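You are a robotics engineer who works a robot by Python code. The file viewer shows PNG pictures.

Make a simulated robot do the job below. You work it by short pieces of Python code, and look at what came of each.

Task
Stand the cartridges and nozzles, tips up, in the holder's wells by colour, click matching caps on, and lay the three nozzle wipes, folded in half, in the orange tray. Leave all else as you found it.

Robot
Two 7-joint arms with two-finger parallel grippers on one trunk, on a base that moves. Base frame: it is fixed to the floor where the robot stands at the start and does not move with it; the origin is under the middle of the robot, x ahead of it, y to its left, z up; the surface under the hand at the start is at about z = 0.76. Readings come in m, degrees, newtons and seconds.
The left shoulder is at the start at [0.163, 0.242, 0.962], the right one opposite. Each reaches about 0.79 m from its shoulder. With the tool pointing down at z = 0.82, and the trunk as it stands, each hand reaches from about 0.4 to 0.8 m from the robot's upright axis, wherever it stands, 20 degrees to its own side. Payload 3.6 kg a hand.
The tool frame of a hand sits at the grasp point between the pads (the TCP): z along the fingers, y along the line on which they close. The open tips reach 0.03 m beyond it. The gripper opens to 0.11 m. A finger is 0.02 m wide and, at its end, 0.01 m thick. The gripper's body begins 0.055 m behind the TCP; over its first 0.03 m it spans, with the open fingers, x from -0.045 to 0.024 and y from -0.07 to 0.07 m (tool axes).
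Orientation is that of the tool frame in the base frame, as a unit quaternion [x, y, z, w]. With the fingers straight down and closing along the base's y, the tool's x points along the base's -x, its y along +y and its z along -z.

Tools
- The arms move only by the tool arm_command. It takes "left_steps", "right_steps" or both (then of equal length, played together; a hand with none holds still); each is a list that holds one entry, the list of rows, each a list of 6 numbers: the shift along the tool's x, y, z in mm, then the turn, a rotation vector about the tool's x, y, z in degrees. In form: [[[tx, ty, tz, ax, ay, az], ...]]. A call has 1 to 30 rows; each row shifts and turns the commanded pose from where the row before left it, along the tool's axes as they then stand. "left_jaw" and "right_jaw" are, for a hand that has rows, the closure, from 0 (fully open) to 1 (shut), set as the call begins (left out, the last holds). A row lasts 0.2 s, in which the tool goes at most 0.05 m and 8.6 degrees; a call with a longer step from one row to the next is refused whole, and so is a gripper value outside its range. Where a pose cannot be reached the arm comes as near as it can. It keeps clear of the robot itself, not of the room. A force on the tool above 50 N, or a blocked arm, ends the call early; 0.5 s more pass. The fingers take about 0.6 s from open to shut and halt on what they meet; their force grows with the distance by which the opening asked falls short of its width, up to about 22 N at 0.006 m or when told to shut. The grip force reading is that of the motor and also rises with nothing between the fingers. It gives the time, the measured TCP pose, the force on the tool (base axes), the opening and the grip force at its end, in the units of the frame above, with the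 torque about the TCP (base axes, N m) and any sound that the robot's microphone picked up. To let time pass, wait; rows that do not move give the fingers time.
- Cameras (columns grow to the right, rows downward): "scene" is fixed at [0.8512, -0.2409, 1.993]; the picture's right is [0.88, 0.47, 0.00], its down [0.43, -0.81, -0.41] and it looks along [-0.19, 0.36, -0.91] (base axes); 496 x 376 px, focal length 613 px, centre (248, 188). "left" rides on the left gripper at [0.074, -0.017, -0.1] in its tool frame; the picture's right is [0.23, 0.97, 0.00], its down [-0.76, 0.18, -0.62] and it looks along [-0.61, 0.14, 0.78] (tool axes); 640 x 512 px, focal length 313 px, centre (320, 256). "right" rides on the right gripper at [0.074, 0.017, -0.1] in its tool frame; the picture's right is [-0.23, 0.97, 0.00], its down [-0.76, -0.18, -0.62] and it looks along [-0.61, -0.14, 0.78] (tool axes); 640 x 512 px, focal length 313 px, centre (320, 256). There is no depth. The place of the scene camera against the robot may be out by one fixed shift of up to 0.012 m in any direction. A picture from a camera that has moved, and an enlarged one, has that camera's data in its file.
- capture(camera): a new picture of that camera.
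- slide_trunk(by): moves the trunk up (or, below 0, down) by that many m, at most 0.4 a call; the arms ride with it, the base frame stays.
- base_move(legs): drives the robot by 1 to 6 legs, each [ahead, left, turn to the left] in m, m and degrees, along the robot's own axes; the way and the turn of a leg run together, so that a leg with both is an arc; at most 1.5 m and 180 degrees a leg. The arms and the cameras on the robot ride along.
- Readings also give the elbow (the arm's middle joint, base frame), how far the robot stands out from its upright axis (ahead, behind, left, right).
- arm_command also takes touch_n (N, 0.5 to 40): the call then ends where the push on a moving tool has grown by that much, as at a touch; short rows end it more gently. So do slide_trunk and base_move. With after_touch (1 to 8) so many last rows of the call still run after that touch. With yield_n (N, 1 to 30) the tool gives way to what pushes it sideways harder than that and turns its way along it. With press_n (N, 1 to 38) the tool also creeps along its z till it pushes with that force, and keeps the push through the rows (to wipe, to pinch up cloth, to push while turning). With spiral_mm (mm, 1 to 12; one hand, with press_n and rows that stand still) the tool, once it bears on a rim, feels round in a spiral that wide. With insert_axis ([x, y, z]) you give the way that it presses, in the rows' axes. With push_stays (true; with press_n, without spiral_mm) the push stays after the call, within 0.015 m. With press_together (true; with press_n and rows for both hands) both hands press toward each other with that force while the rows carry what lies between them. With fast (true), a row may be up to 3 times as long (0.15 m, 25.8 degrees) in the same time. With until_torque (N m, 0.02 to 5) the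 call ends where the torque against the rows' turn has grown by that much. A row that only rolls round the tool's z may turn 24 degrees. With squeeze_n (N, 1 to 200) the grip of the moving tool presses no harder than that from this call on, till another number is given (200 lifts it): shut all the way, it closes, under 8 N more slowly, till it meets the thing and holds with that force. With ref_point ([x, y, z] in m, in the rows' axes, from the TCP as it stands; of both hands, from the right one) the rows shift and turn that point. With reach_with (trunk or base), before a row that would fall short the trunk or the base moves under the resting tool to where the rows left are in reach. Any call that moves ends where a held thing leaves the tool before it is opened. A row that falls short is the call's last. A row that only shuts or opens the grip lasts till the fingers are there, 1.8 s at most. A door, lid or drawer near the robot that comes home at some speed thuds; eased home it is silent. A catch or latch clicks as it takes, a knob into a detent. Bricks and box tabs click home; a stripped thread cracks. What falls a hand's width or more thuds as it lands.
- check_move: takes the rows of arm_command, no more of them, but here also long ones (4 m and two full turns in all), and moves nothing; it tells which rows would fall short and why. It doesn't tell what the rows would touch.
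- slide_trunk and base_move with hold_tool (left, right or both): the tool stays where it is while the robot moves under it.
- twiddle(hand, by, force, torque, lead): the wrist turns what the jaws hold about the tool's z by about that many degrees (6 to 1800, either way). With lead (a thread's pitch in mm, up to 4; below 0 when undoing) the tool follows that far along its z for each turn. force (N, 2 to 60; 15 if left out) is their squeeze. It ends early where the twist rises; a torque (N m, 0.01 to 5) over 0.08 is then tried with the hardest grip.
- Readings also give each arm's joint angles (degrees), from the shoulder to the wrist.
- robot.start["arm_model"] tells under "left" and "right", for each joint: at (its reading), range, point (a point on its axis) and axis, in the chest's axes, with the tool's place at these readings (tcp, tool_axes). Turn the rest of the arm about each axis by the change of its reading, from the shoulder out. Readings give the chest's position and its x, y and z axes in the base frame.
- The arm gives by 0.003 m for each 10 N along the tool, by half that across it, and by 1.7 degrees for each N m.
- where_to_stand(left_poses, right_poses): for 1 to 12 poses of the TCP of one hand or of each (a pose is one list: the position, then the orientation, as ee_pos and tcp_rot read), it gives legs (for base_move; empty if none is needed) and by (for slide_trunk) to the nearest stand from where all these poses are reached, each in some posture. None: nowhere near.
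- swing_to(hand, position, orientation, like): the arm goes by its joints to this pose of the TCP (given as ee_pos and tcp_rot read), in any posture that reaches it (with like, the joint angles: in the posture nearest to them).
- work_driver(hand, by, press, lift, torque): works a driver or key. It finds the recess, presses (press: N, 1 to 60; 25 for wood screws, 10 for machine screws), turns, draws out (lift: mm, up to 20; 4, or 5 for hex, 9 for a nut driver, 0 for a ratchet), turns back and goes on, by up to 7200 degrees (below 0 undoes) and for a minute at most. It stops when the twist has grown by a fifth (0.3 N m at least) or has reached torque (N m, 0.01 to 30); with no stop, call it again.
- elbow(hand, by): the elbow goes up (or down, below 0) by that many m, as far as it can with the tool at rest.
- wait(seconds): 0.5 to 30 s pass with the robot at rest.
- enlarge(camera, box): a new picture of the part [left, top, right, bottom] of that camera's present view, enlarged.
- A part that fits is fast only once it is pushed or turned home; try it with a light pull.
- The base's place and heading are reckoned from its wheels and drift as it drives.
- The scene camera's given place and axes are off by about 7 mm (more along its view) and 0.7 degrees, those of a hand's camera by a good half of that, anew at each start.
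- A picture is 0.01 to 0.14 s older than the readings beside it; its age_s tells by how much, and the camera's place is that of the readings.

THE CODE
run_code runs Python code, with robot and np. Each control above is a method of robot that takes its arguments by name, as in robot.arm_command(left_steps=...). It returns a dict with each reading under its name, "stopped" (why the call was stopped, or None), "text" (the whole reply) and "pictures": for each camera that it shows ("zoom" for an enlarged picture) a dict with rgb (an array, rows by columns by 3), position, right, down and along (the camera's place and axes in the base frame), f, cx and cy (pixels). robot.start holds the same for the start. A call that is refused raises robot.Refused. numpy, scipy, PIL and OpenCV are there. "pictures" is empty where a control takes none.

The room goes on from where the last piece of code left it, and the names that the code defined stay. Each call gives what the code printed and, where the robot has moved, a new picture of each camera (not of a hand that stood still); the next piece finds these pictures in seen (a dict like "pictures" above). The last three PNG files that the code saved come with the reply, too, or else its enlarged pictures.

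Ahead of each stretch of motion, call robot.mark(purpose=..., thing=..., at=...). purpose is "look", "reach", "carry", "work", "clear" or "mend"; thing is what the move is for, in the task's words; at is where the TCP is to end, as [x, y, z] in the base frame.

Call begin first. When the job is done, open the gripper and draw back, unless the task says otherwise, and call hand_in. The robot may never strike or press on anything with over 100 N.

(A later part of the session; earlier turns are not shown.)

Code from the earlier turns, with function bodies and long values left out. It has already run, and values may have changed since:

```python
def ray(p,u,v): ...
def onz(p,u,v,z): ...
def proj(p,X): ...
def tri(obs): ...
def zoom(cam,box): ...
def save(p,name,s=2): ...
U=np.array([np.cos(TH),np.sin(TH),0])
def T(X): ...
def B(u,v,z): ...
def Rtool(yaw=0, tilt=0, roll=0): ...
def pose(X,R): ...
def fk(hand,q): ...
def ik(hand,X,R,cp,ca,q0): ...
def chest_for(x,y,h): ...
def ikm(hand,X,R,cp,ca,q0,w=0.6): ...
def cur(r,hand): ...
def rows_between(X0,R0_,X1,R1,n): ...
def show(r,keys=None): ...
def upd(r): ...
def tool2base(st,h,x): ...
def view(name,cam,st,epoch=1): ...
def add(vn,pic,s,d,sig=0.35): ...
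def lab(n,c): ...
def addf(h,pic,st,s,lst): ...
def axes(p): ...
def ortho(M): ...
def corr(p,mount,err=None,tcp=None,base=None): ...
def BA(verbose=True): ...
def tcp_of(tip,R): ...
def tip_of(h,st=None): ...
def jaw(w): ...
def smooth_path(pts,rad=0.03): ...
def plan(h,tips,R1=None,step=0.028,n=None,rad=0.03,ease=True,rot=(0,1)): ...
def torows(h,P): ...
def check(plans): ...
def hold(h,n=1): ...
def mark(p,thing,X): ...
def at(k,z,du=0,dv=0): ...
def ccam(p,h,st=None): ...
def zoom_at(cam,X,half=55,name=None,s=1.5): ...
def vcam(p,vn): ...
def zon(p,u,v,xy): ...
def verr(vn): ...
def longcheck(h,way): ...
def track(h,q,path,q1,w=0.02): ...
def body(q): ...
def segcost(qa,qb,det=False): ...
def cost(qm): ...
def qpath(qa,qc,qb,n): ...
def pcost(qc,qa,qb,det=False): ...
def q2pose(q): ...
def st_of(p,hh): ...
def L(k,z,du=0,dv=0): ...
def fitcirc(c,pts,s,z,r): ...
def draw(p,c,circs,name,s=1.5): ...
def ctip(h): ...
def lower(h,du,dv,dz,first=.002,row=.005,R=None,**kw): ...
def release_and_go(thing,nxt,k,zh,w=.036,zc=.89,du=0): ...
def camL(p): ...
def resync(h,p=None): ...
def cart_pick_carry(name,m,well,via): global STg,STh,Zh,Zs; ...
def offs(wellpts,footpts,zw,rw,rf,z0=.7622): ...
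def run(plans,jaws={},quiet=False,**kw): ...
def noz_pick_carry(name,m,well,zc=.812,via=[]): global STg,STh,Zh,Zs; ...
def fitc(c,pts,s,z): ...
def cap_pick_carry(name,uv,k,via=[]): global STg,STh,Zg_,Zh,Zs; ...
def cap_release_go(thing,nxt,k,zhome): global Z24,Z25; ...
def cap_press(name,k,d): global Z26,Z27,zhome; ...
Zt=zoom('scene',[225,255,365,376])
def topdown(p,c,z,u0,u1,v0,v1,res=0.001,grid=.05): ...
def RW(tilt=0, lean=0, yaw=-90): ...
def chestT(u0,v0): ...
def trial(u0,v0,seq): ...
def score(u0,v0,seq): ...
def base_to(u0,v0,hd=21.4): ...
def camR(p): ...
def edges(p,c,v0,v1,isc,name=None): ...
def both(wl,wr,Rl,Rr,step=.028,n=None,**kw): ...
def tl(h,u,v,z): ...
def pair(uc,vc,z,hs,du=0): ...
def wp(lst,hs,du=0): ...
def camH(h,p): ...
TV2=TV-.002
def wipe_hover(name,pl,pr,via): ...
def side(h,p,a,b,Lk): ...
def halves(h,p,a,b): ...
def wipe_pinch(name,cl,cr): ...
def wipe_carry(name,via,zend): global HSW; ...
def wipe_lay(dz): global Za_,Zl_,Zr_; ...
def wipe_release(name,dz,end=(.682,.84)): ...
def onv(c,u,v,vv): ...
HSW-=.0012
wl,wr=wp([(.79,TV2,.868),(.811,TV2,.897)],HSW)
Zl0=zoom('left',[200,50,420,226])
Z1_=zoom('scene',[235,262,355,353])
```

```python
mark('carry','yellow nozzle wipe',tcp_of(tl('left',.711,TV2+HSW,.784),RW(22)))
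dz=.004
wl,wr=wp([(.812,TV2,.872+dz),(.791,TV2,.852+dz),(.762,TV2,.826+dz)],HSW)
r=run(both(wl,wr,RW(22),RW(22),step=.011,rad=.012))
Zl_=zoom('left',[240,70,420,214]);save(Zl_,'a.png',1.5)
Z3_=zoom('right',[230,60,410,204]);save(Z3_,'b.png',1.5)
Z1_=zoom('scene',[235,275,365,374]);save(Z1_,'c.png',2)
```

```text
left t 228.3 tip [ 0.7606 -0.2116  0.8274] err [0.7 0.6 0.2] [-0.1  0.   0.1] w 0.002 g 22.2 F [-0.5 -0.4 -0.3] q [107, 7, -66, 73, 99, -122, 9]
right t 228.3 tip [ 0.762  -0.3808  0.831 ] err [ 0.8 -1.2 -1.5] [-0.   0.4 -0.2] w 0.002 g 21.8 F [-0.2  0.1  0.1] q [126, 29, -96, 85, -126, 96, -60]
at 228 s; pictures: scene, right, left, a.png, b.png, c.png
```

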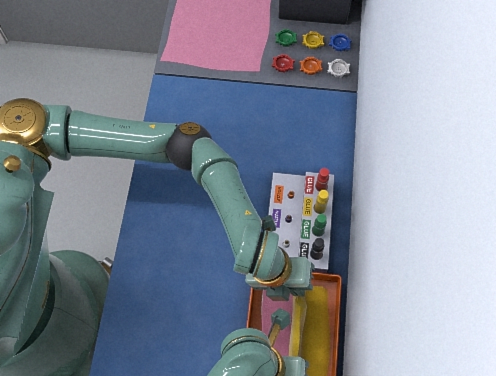

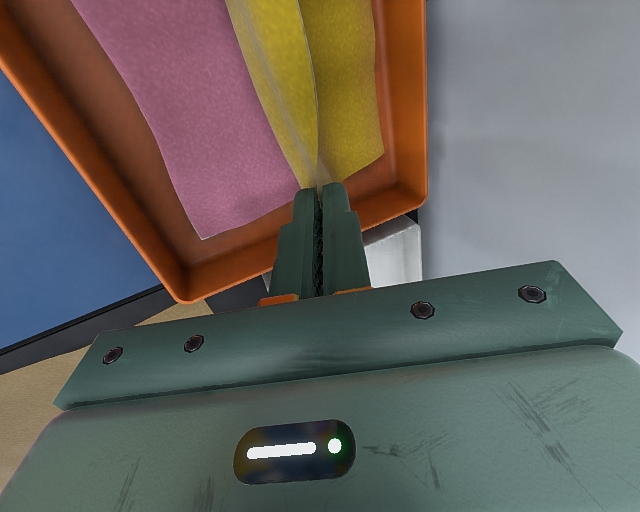

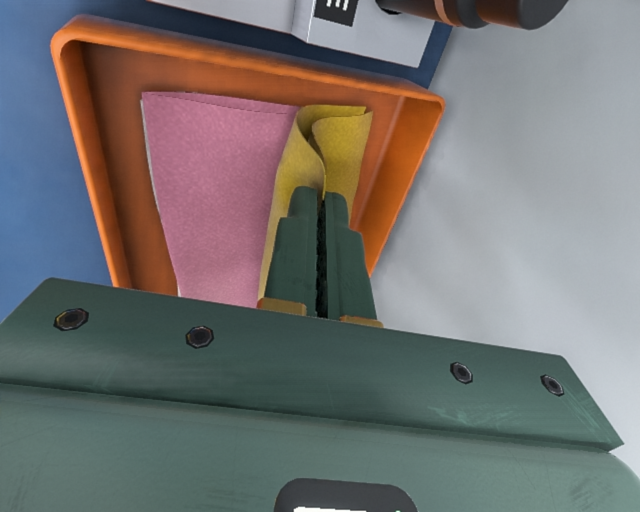

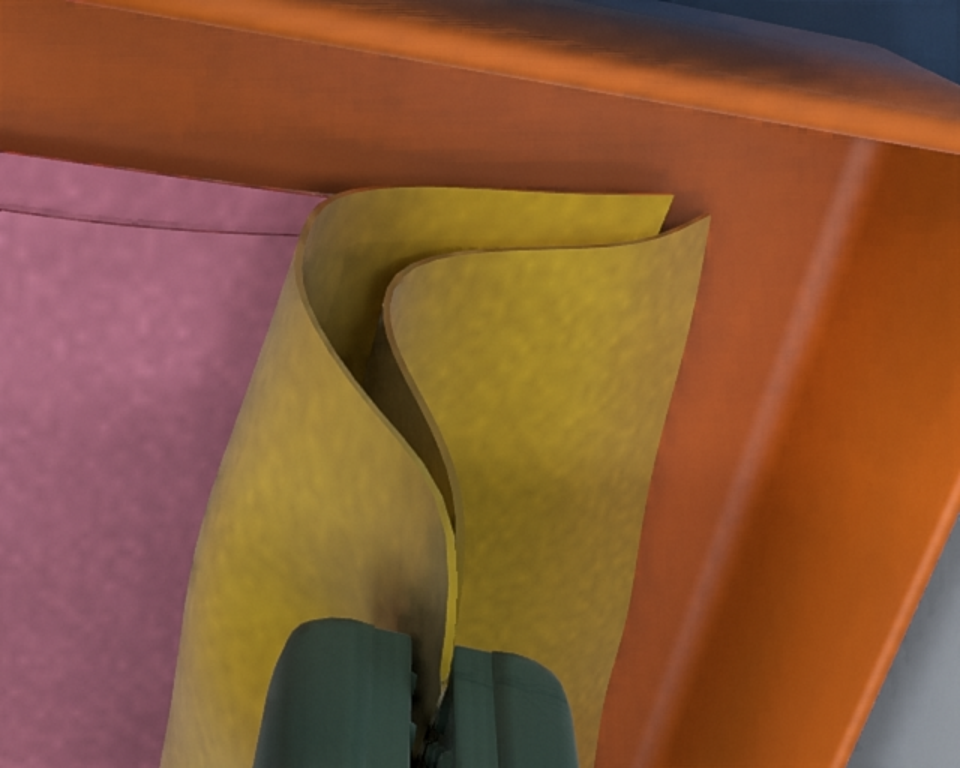

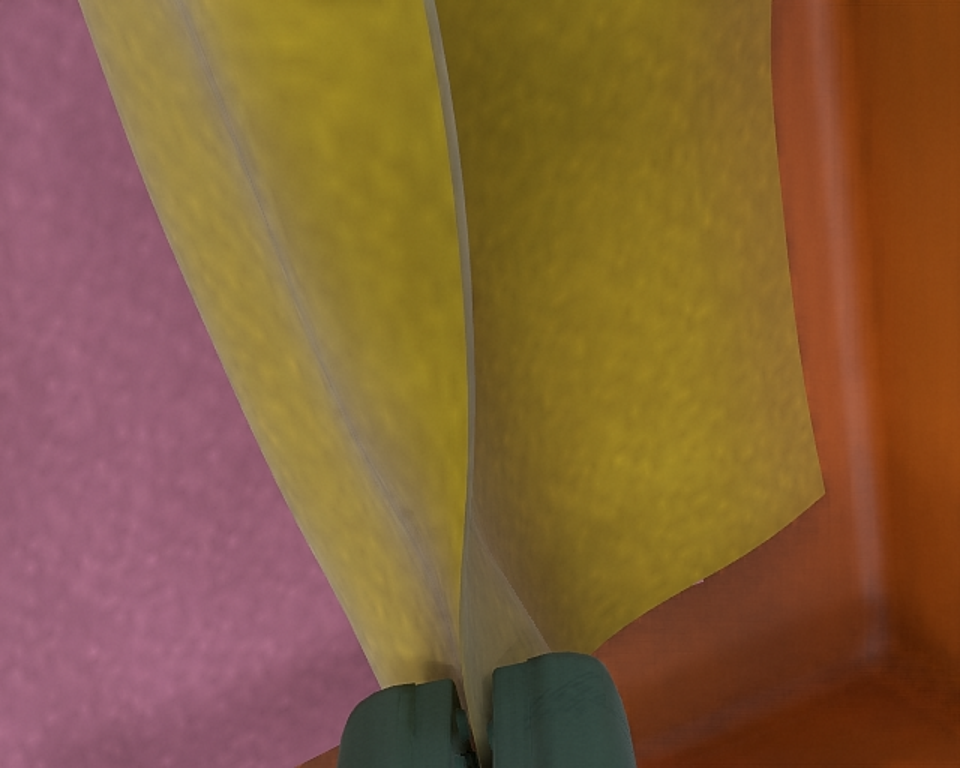

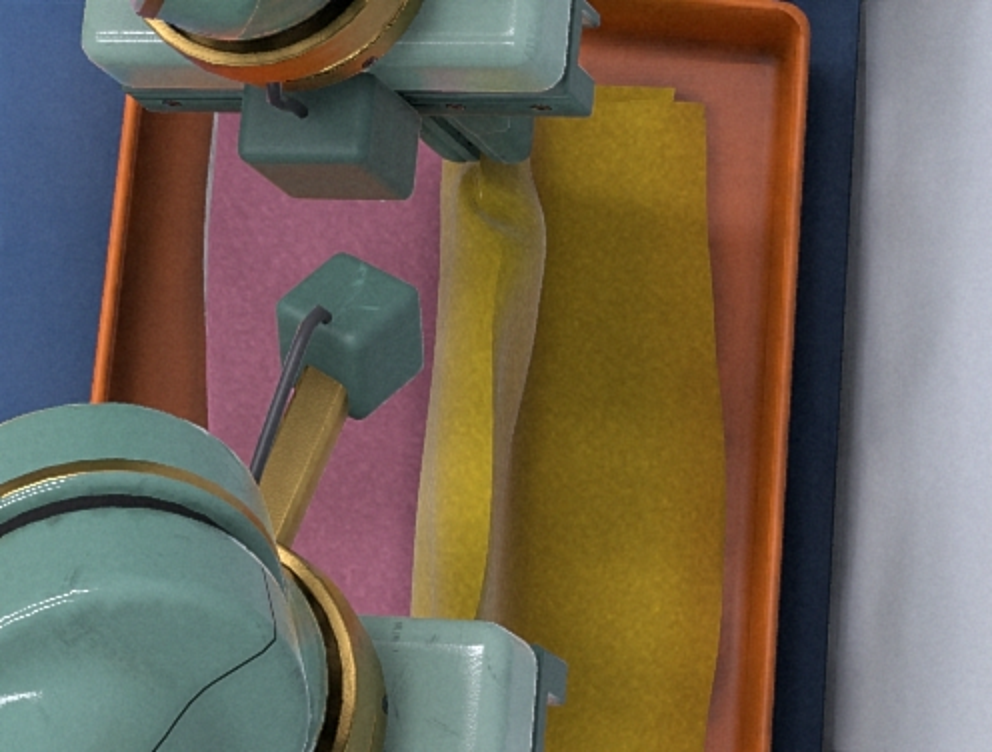

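```python
wl,wr=wp([(.730,TV2,.804),(.7085,TV2,.785)],HSW)
r=run(both(wl,wr,RW(22),RW(22),step=.012,rad=.015))
Zl_=zoom('left',[230,90,530,330]);save(Zl_,'a.png',1.5)
Zr_=zoom('right',[220,30,520,270]);save(Zr_,'b.png',1.5)
Z1_=zoom('scene',[235,275,365,374]);save(Z1_,'c.png',2)
```

```text
left t 230.2 tip [ 0.7069 -0.2114  0.7827] err [0.5 0.8 0.5] [-0.1  0.   0.1] w 0.002 g 22.0 F [-0.5 -0.7 -0.1] q [102, 13, -71, 90, 100, -122, 21]
right t 230.2 tip [ 0.7091 -0.3798  0.7868] err [ 1.3 -0.1 -0.7] [-0.   0.4 -0.2] w 0.002 g 21.2 F [0.  0.1 0.2] q [123, 34, -97, 102, -132, 94, -48]
at 230 s; pictures: scene, right, left, a.png, b.png, c.png
```

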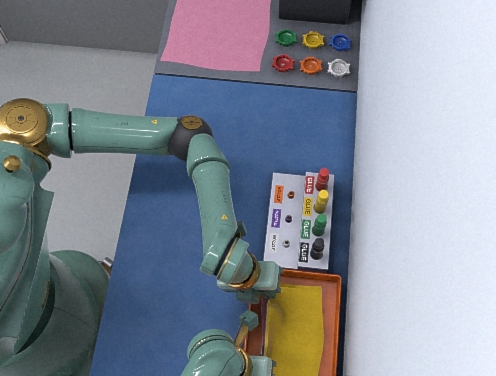

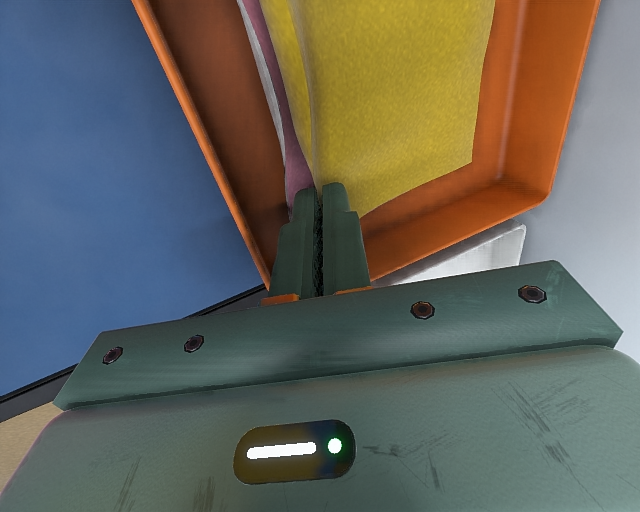

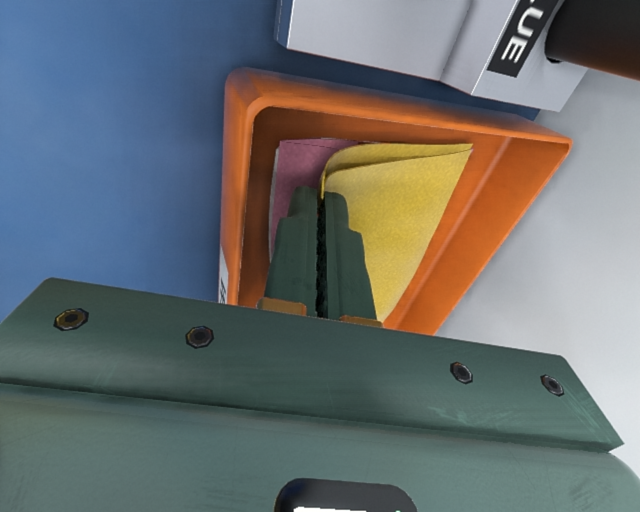

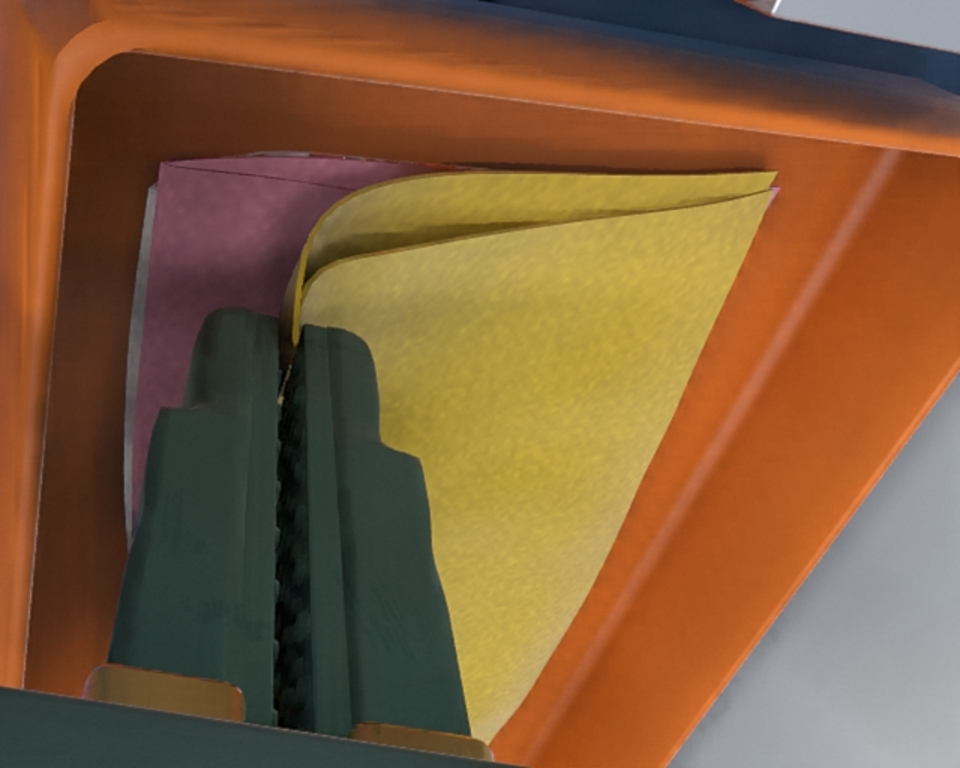

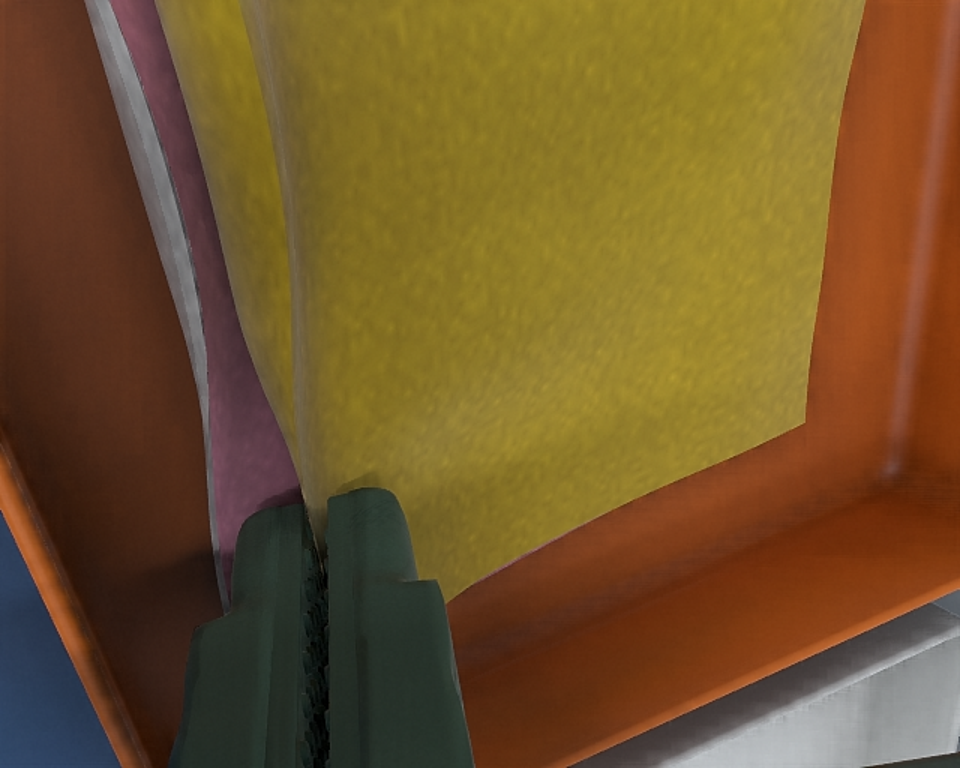

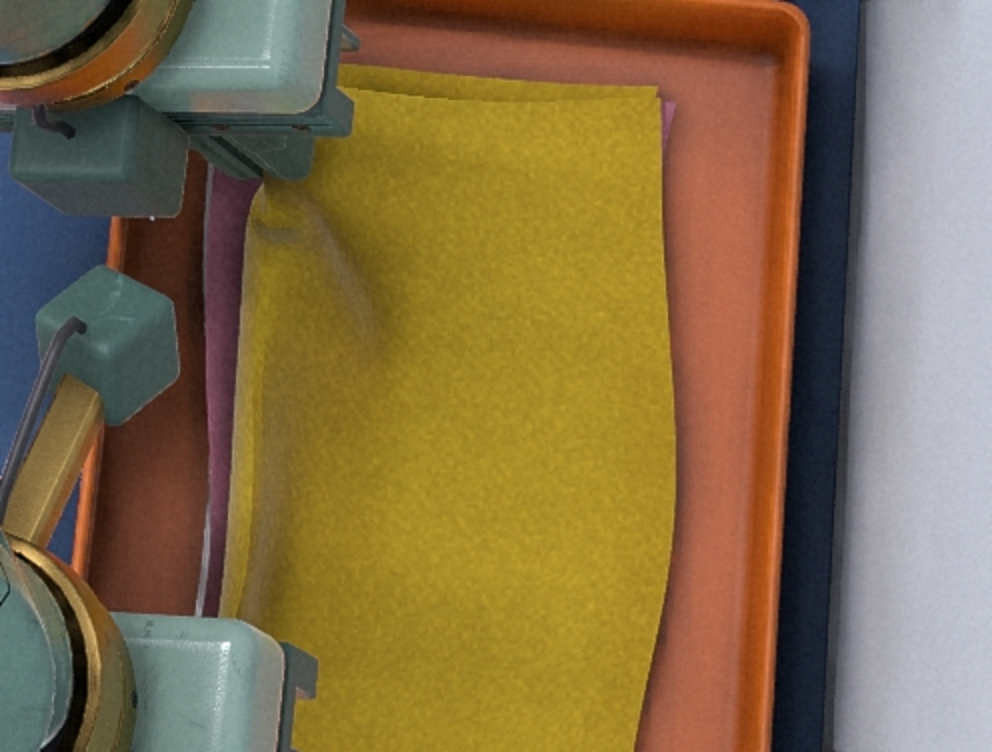

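```python
r=wipe_release('yellow nozzle wipe',.007,end=(.675,.855))
Zl_=zoom('left',[230,60,510,284]);save(Zl_,'a.png',1.5)
Zr_=zoom('right',[220,0,540,256]);save(Zr_,'b.png',1.5)
Z1_=zoom('scene',[225,262,375,376]);save(Z1_,'c.png',2)
```

```text
left t 232.4 tip [ 0.6736 -0.2119  0.8519] err [ 0.6  0.4 -0.3] [-0.1 -0.1  0.1] w 0.014 g 0.0 F [-0.5 -0.4 -0.3] q [113, 14, -72, 94, 117, -130, 31]
right t 232.4 tip [ 0.675  -0.3799  0.8574] err [ 0.6 -0.2 -0.2] [-0.1  0.2 -0.1] w 0.014 g 0.1 F [-0.1  0.1  0. ] q [132, 36, -94, 105, -125, 103, -52]
at 232 s; pictures: scene, right, left, a.png, b.png, c.png
```

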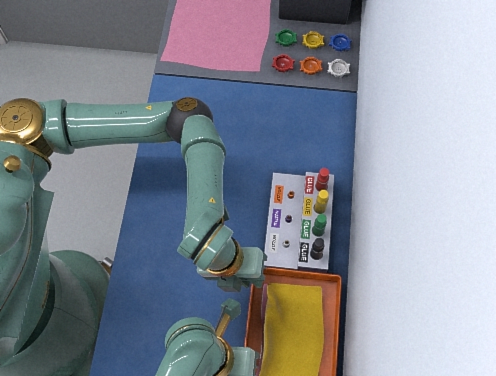

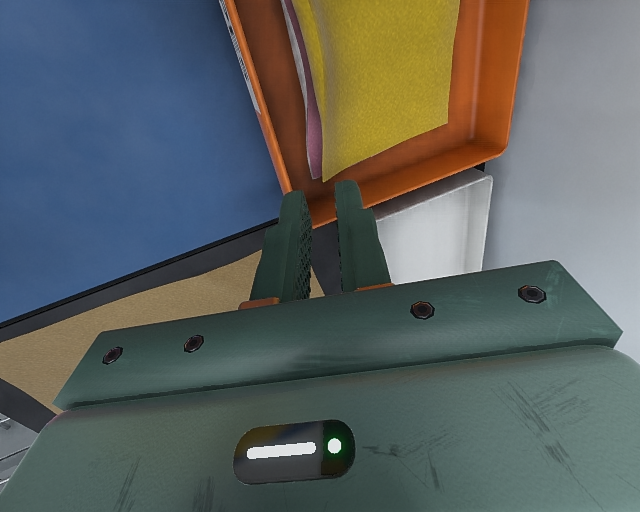

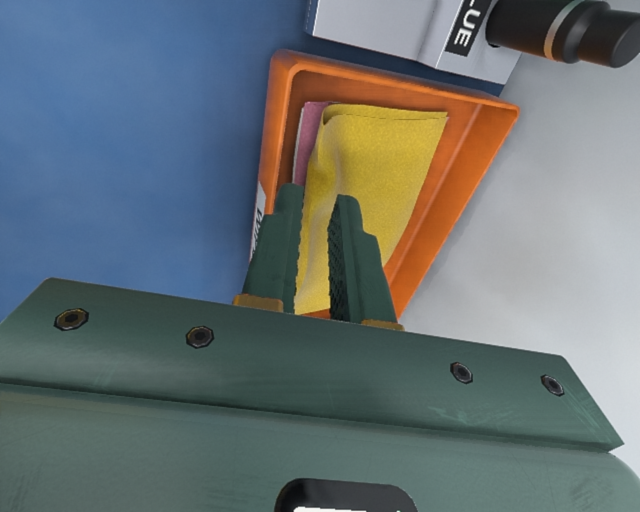

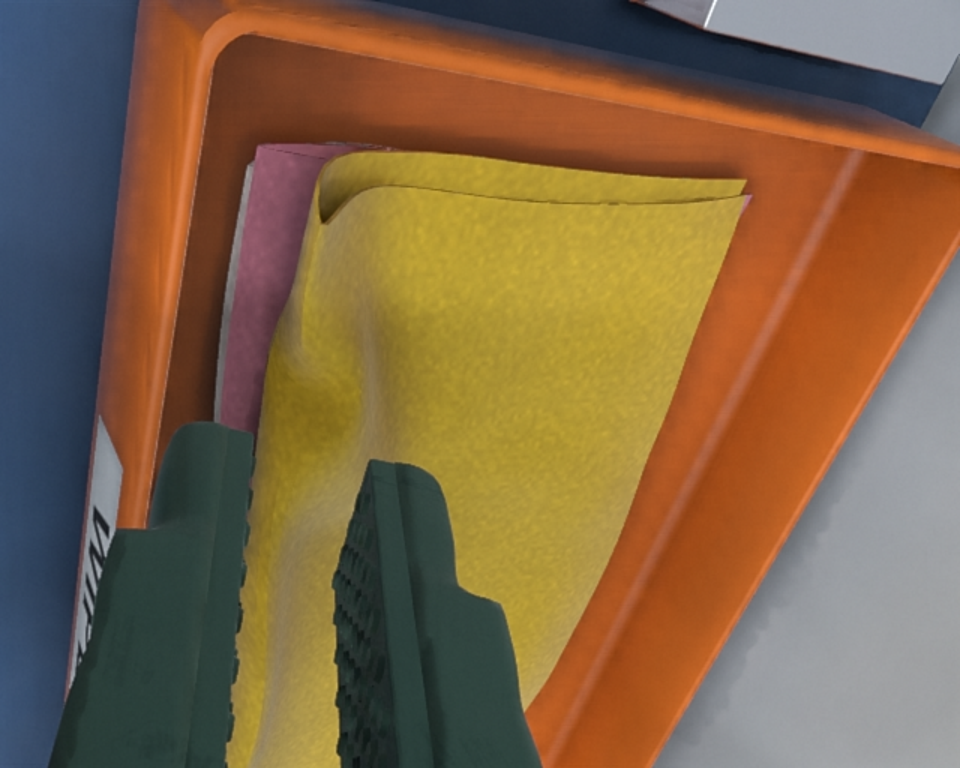

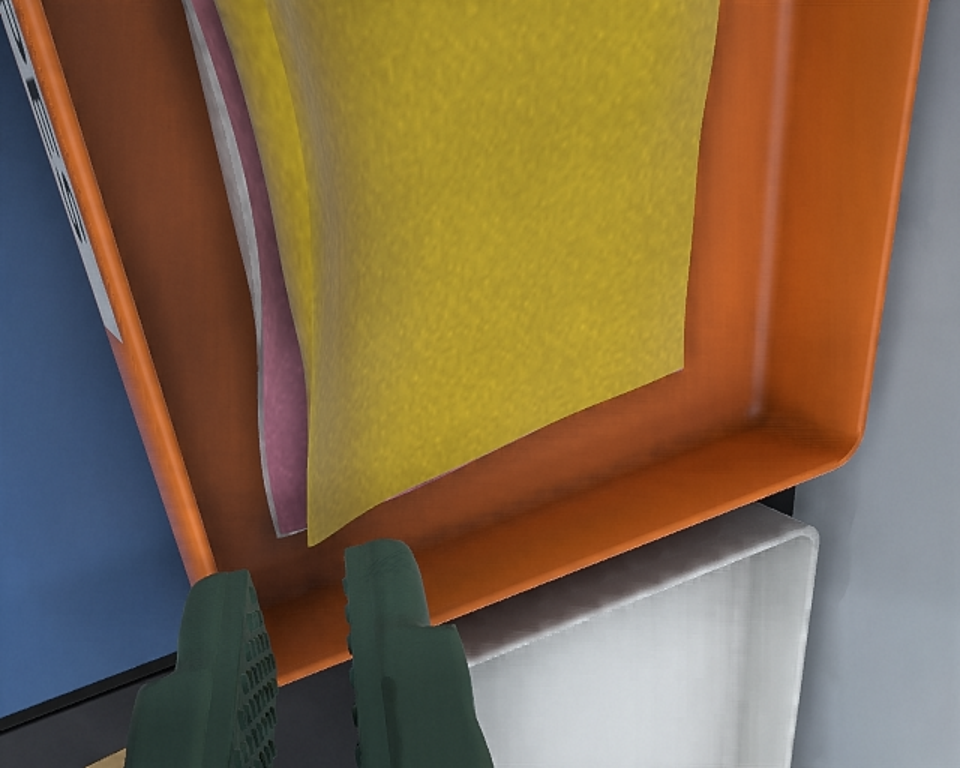

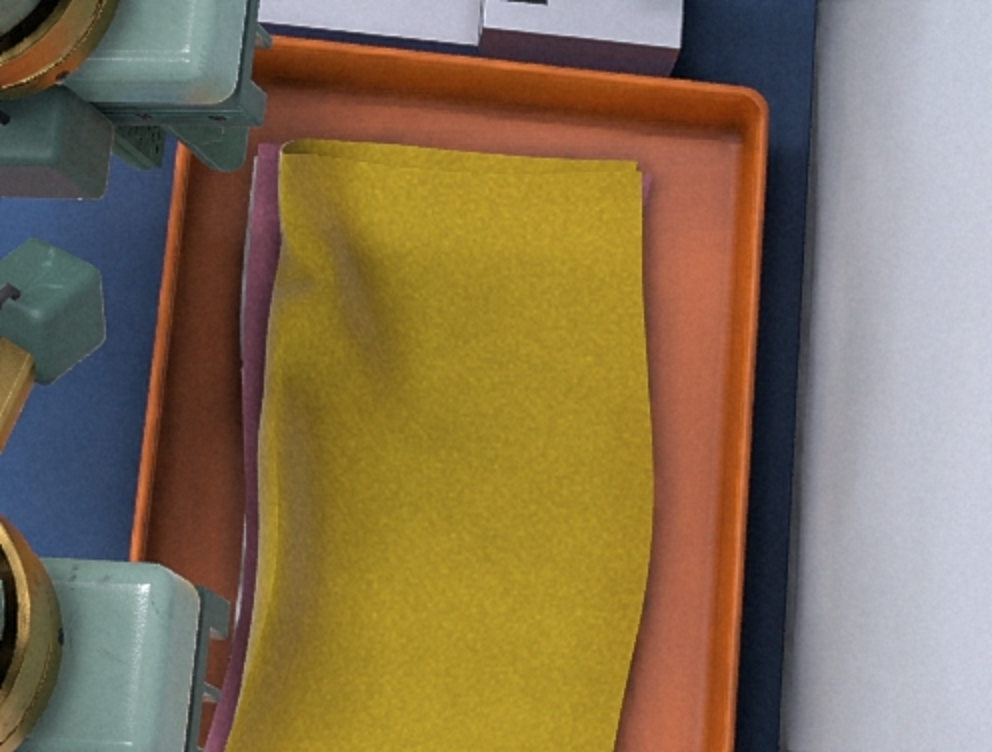

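```python
cl=camH('left',Zl_);cr=camH('right',Zr_);cs=ccam(Z1_,'scene')
def t3(o): X,e=tri(o);return T(X),e
print('apex',t3([(cl,325/1.5,223/1.5),(cs,281/2,154/2)]))
print('upper corner',t3([(cl,746/1.5,196/1.5),(cs,641/2,171/2)]))
print('lower corner',t3([(cl,747/1.5,179/1.5),(cs,638/2,162/2)]))
print('pink fold corner',t3([(cl,257/1.5,145/1.5),(cs,259/2,143/2)]))
print('tray corner',t3([(cl,225/1.5,25/1.5),(ccam(Zt,'scene'),249/2,82/2)]))
Zl3=zoom('left',[270,270,390,330]);save(Zl3,'a.png',1.5)
print('right end fold',[T(onz(cr,310/1.5,546/1.5,z)) for z in(.775,.785,.795)],'corner',T(onz(cr,683/1.5,368/1.5,.772)))
```

```text
apex (array([ 0.6993, -0.1968,  0.7866]), [array([-3.3,  1.8]), array([ 1.4, -0.9])])
upper corner (array([ 0.8081, -0.1849,  0.7683]), [array([-0.3,  0.2]), array([ 0.1, -0.1])])
lower corner (array([ 0.8072, -0.1818,  0.7673]), [array([-0.7,  0.5]), array([ 0.2, -0.3])])
pink fold corner (array([ 0.6915, -0.1897,  0.7683]), [array([-0.8,  0.4]), array([ 0.3, -0.2])])
tray corner (array([ 0.6716, -0.1677,  0.7975]), [array([-4.4,  2.6]), array([ 1.4, -0.9])])
right end fold [array([ 0.6995, -0.4075,  0.775 ]), array([ 0.6968, -0.4028,  0.785 ]), array([ 0.6942, -0.398 ,  0.795 ])] corner [ 0.8104 -0.3982  0.772 ]
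at 232 s; pictures: a.png
```

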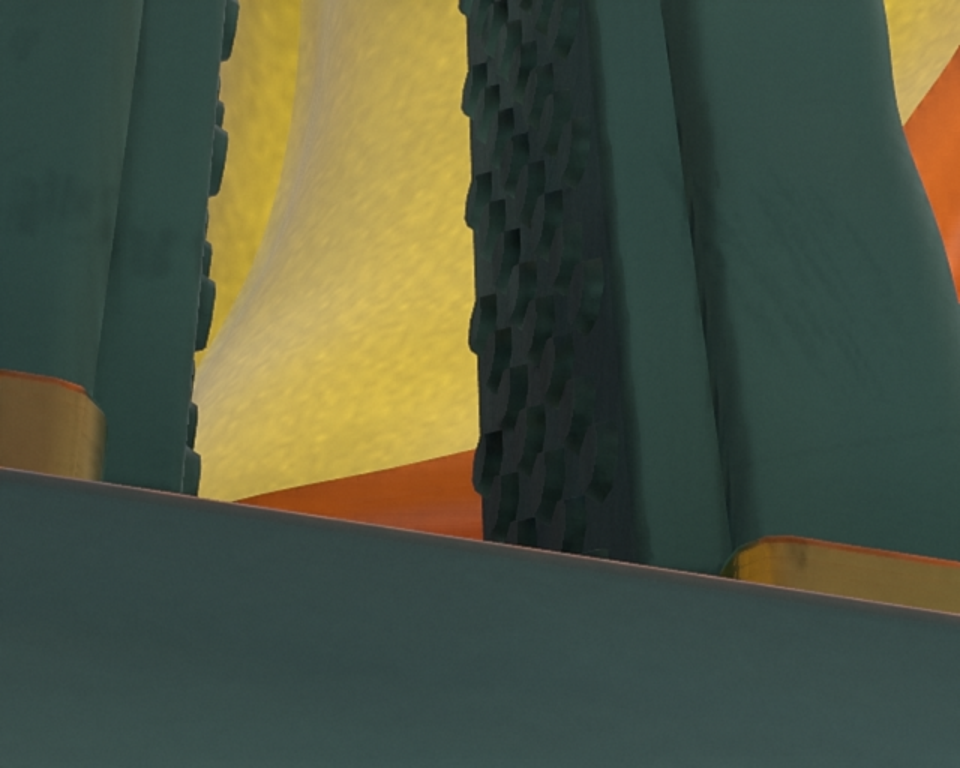

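```python
Zs2=zoom('scene',[235,300,335,376]);save(Zs2,'a.png',2)
Zr2=zoom('right',[240,0,400,200]);save(Zr2,'b.png',1.5)
print(Zr2['rgb'].shape)
```

```text
(512, 640, 3)
at 232 s; pictures: a.png, b.png
```

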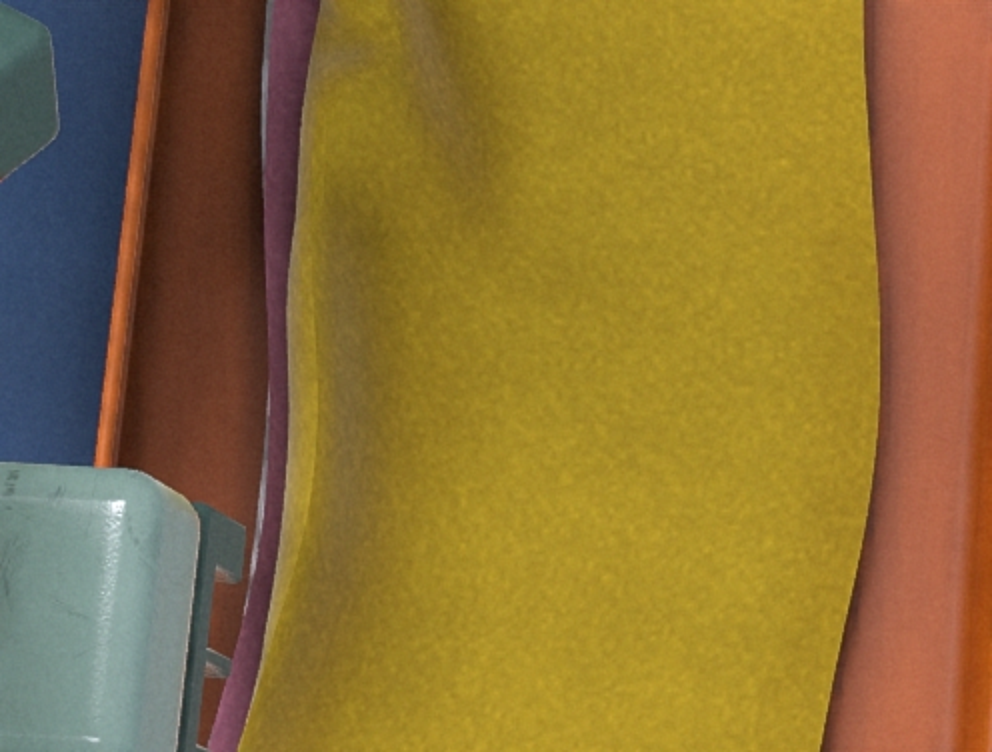

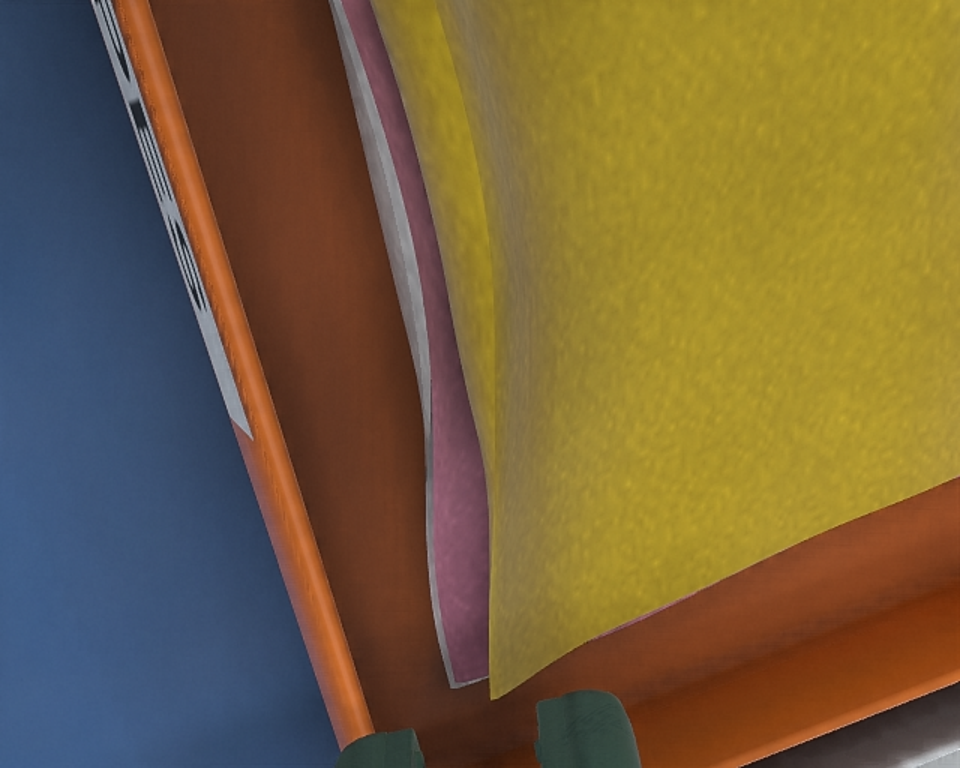

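```python
cs=ccam(Zs2,'scene');cr=camH('right',Zr2)
crest_r=np.array([(436,0),(462,100),(483,200),(494,300),(494,400),(490,500),(490,690)])
for u,v in [(312,300),(319,400),(310,510),(292,590),(265,670)]:
    best=None
    for z in np.arange(.765,.815,.001):
        X=onz(cs,u/2,v/2,z);p=proj(cr,X)*1.5
        e=p[0]-np.interp(p[1],crest_r[:,1],crest_r[:,0])
        if p[1]>-20 and (best is None or abs(e)<abs(best[0])): best=(e,T(X))
    print(best)
```

```text
None
(np.float64(-0.3916334790249607), array([ 0.7095, -0.3059,  0.792 ]))
(np.float64(-0.26671537873170337), array([ 0.71  , -0.3269,  0.793 ]))
(np.float64(0.9025163782756636), array([ 0.7082, -0.3421,  0.793 ]))
(np.float64(0.3824765546218032), array([ 0.7048, -0.3573,  0.792 ]))
at 232 s; pictures: none, as the robot has not moved
```

```python
vs=-.305
PL=both([tl('left',.63,-.17,.89),tl('left',.56,-.06,.92)],[tl('right',.715,vs-.02,.84),tl('right',.731,vs,.815),tl('right',.731,vs,.790)],RW(10),RW(8),step=.022,rad=.02)
check(PL)
mark('work','yellow nozzle wipe',tcp_of(tl('right',.699,vs,.7765),RW(8)))
r=run(PL,{'left':jaw(.06),'right':1})
r=run({'right':plan('right',[tl('right',.714,vs,.7805),tl('right',.6995,vs,.7765)],n=6,rad=.01)},touch_n=4)
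Zr_=zoom('right',[200,30,480,254]);save(Zr_,'a.png',1.5)
Z1_=zoom('scene',[225,262,375,376]);save(Z1_,'b.png',2)
```

```text
every row is in reach
left t 235.1 tip [ 0.5574 -0.0567  0.9163] err [-0.7  1.  -0.9] [-0.3 -0.3  0.1] w 0.0597 g 0.1 F [ 0.1 -0.8 -0.3] q [129, 45, -74, 119, 152, -133, 34]
right t 235.1 tip [ 0.7319 -0.3046  0.7916] err [ 1.7 -0.3 -1. ] [ 0.1  0.4 -0. ] w 0.0 g 16.7 F [-0.1 -0.1  0.2] q [123, 15, -97, 72, -118, 102, -64]
right t 237.0 tip [ 0.6994 -0.3049  0.7782] err [ 0.5 -0.5 -0.9] [ 0.   0.2 -0. ] w 0.0 g 17.3 F [-0.   0.2 -0.1] q [122, 19, -97, 83, -120, 101, -56]
at 237 s; pictures: scene, right, left, a.png, b.png
```

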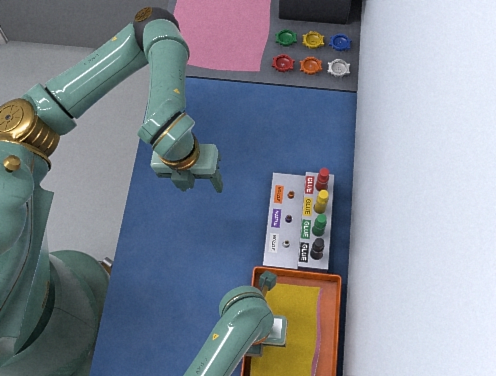

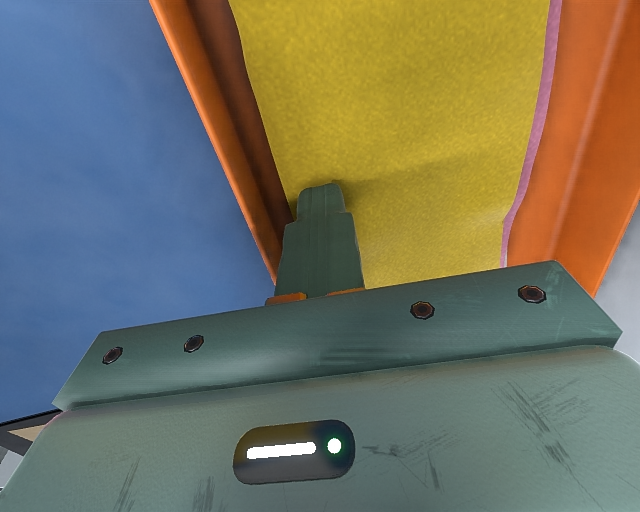

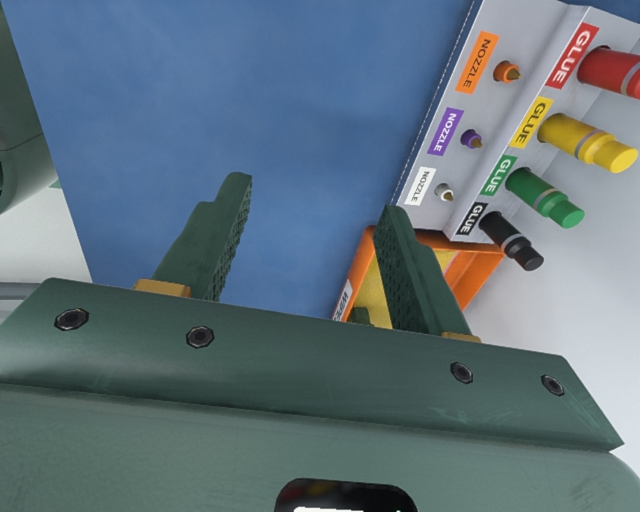

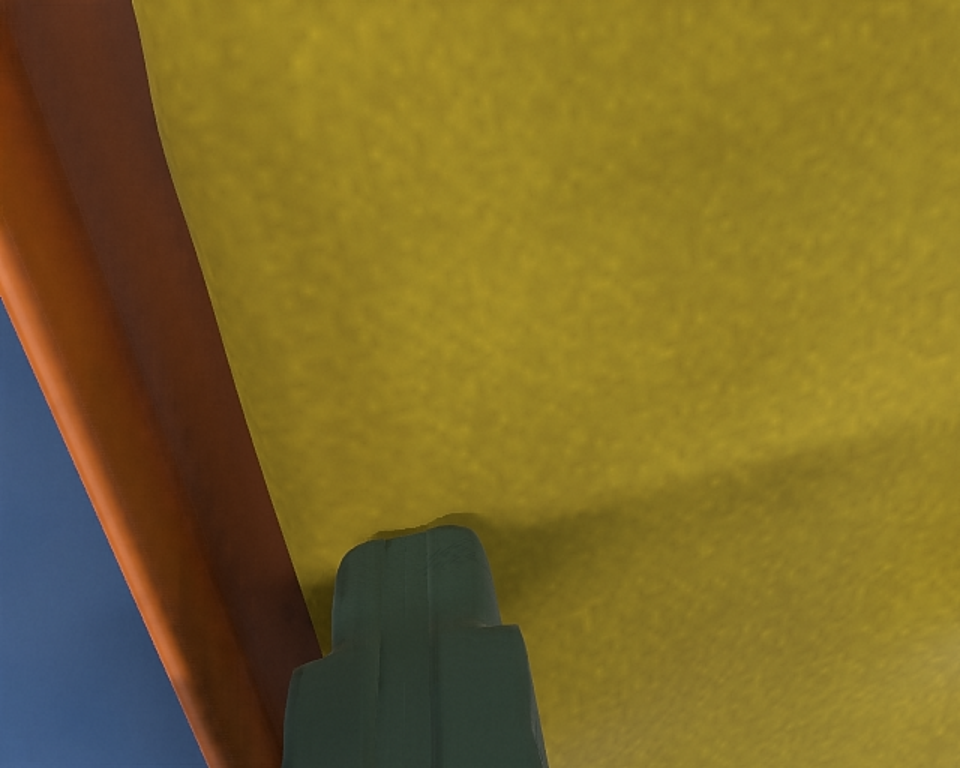

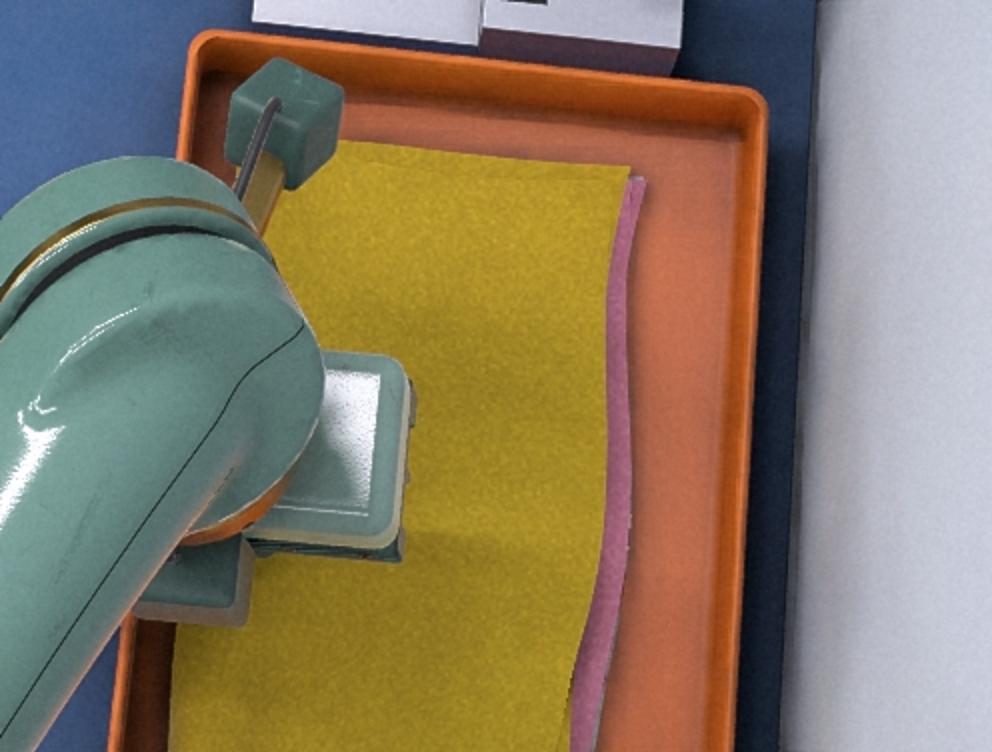

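```python
end=tl('right',.60,-.37,.93)
mark('clear','yellow nozzle wipe',tcp_of(end,RW(15)))
r=run({'right':plan('right',[tl('right',.699,vs,.83)],n=3)})
r=run({'right':plan('right',[tl('right',.67,-.325,.89),end],RW(15),step=.025,rad=.03)},{'right':jaw(.08)})
Z1_=zoom('scene',[225,262,375,376]);save(Z1_,'a.png',2)
Zr_=zoom('right',[330,0,640,248]);save(Zr_,'b.png',1.5)
Z25=zoom_at('scene',(at('wY',.84)+at('wG',.84))/2-.02*U,70,'c.png',2)
```

```text
right t 238.1 tip [ 0.6994 -0.3043  0.8318] err [ 1.2  0.1 -0.8] [-0.   0.3 -0. ] w 0.0 g 17.0 F [-0.5 -0.  -0.6] q [128, 18, -96, 81, -116, 106, -60]
right t 240.1 tip [ 0.6008 -0.37    0.9322] err [ 1.5 -0.5 -0.4] [-0.3  0.3  0. ] w 0.0803 g 0.1 F [-0.4  0.1 -0.3] q [142, 36, -89, 110, -116, 116, -53]
at 240 s; pictures: scene, right, a.png, b.png, c.png
```

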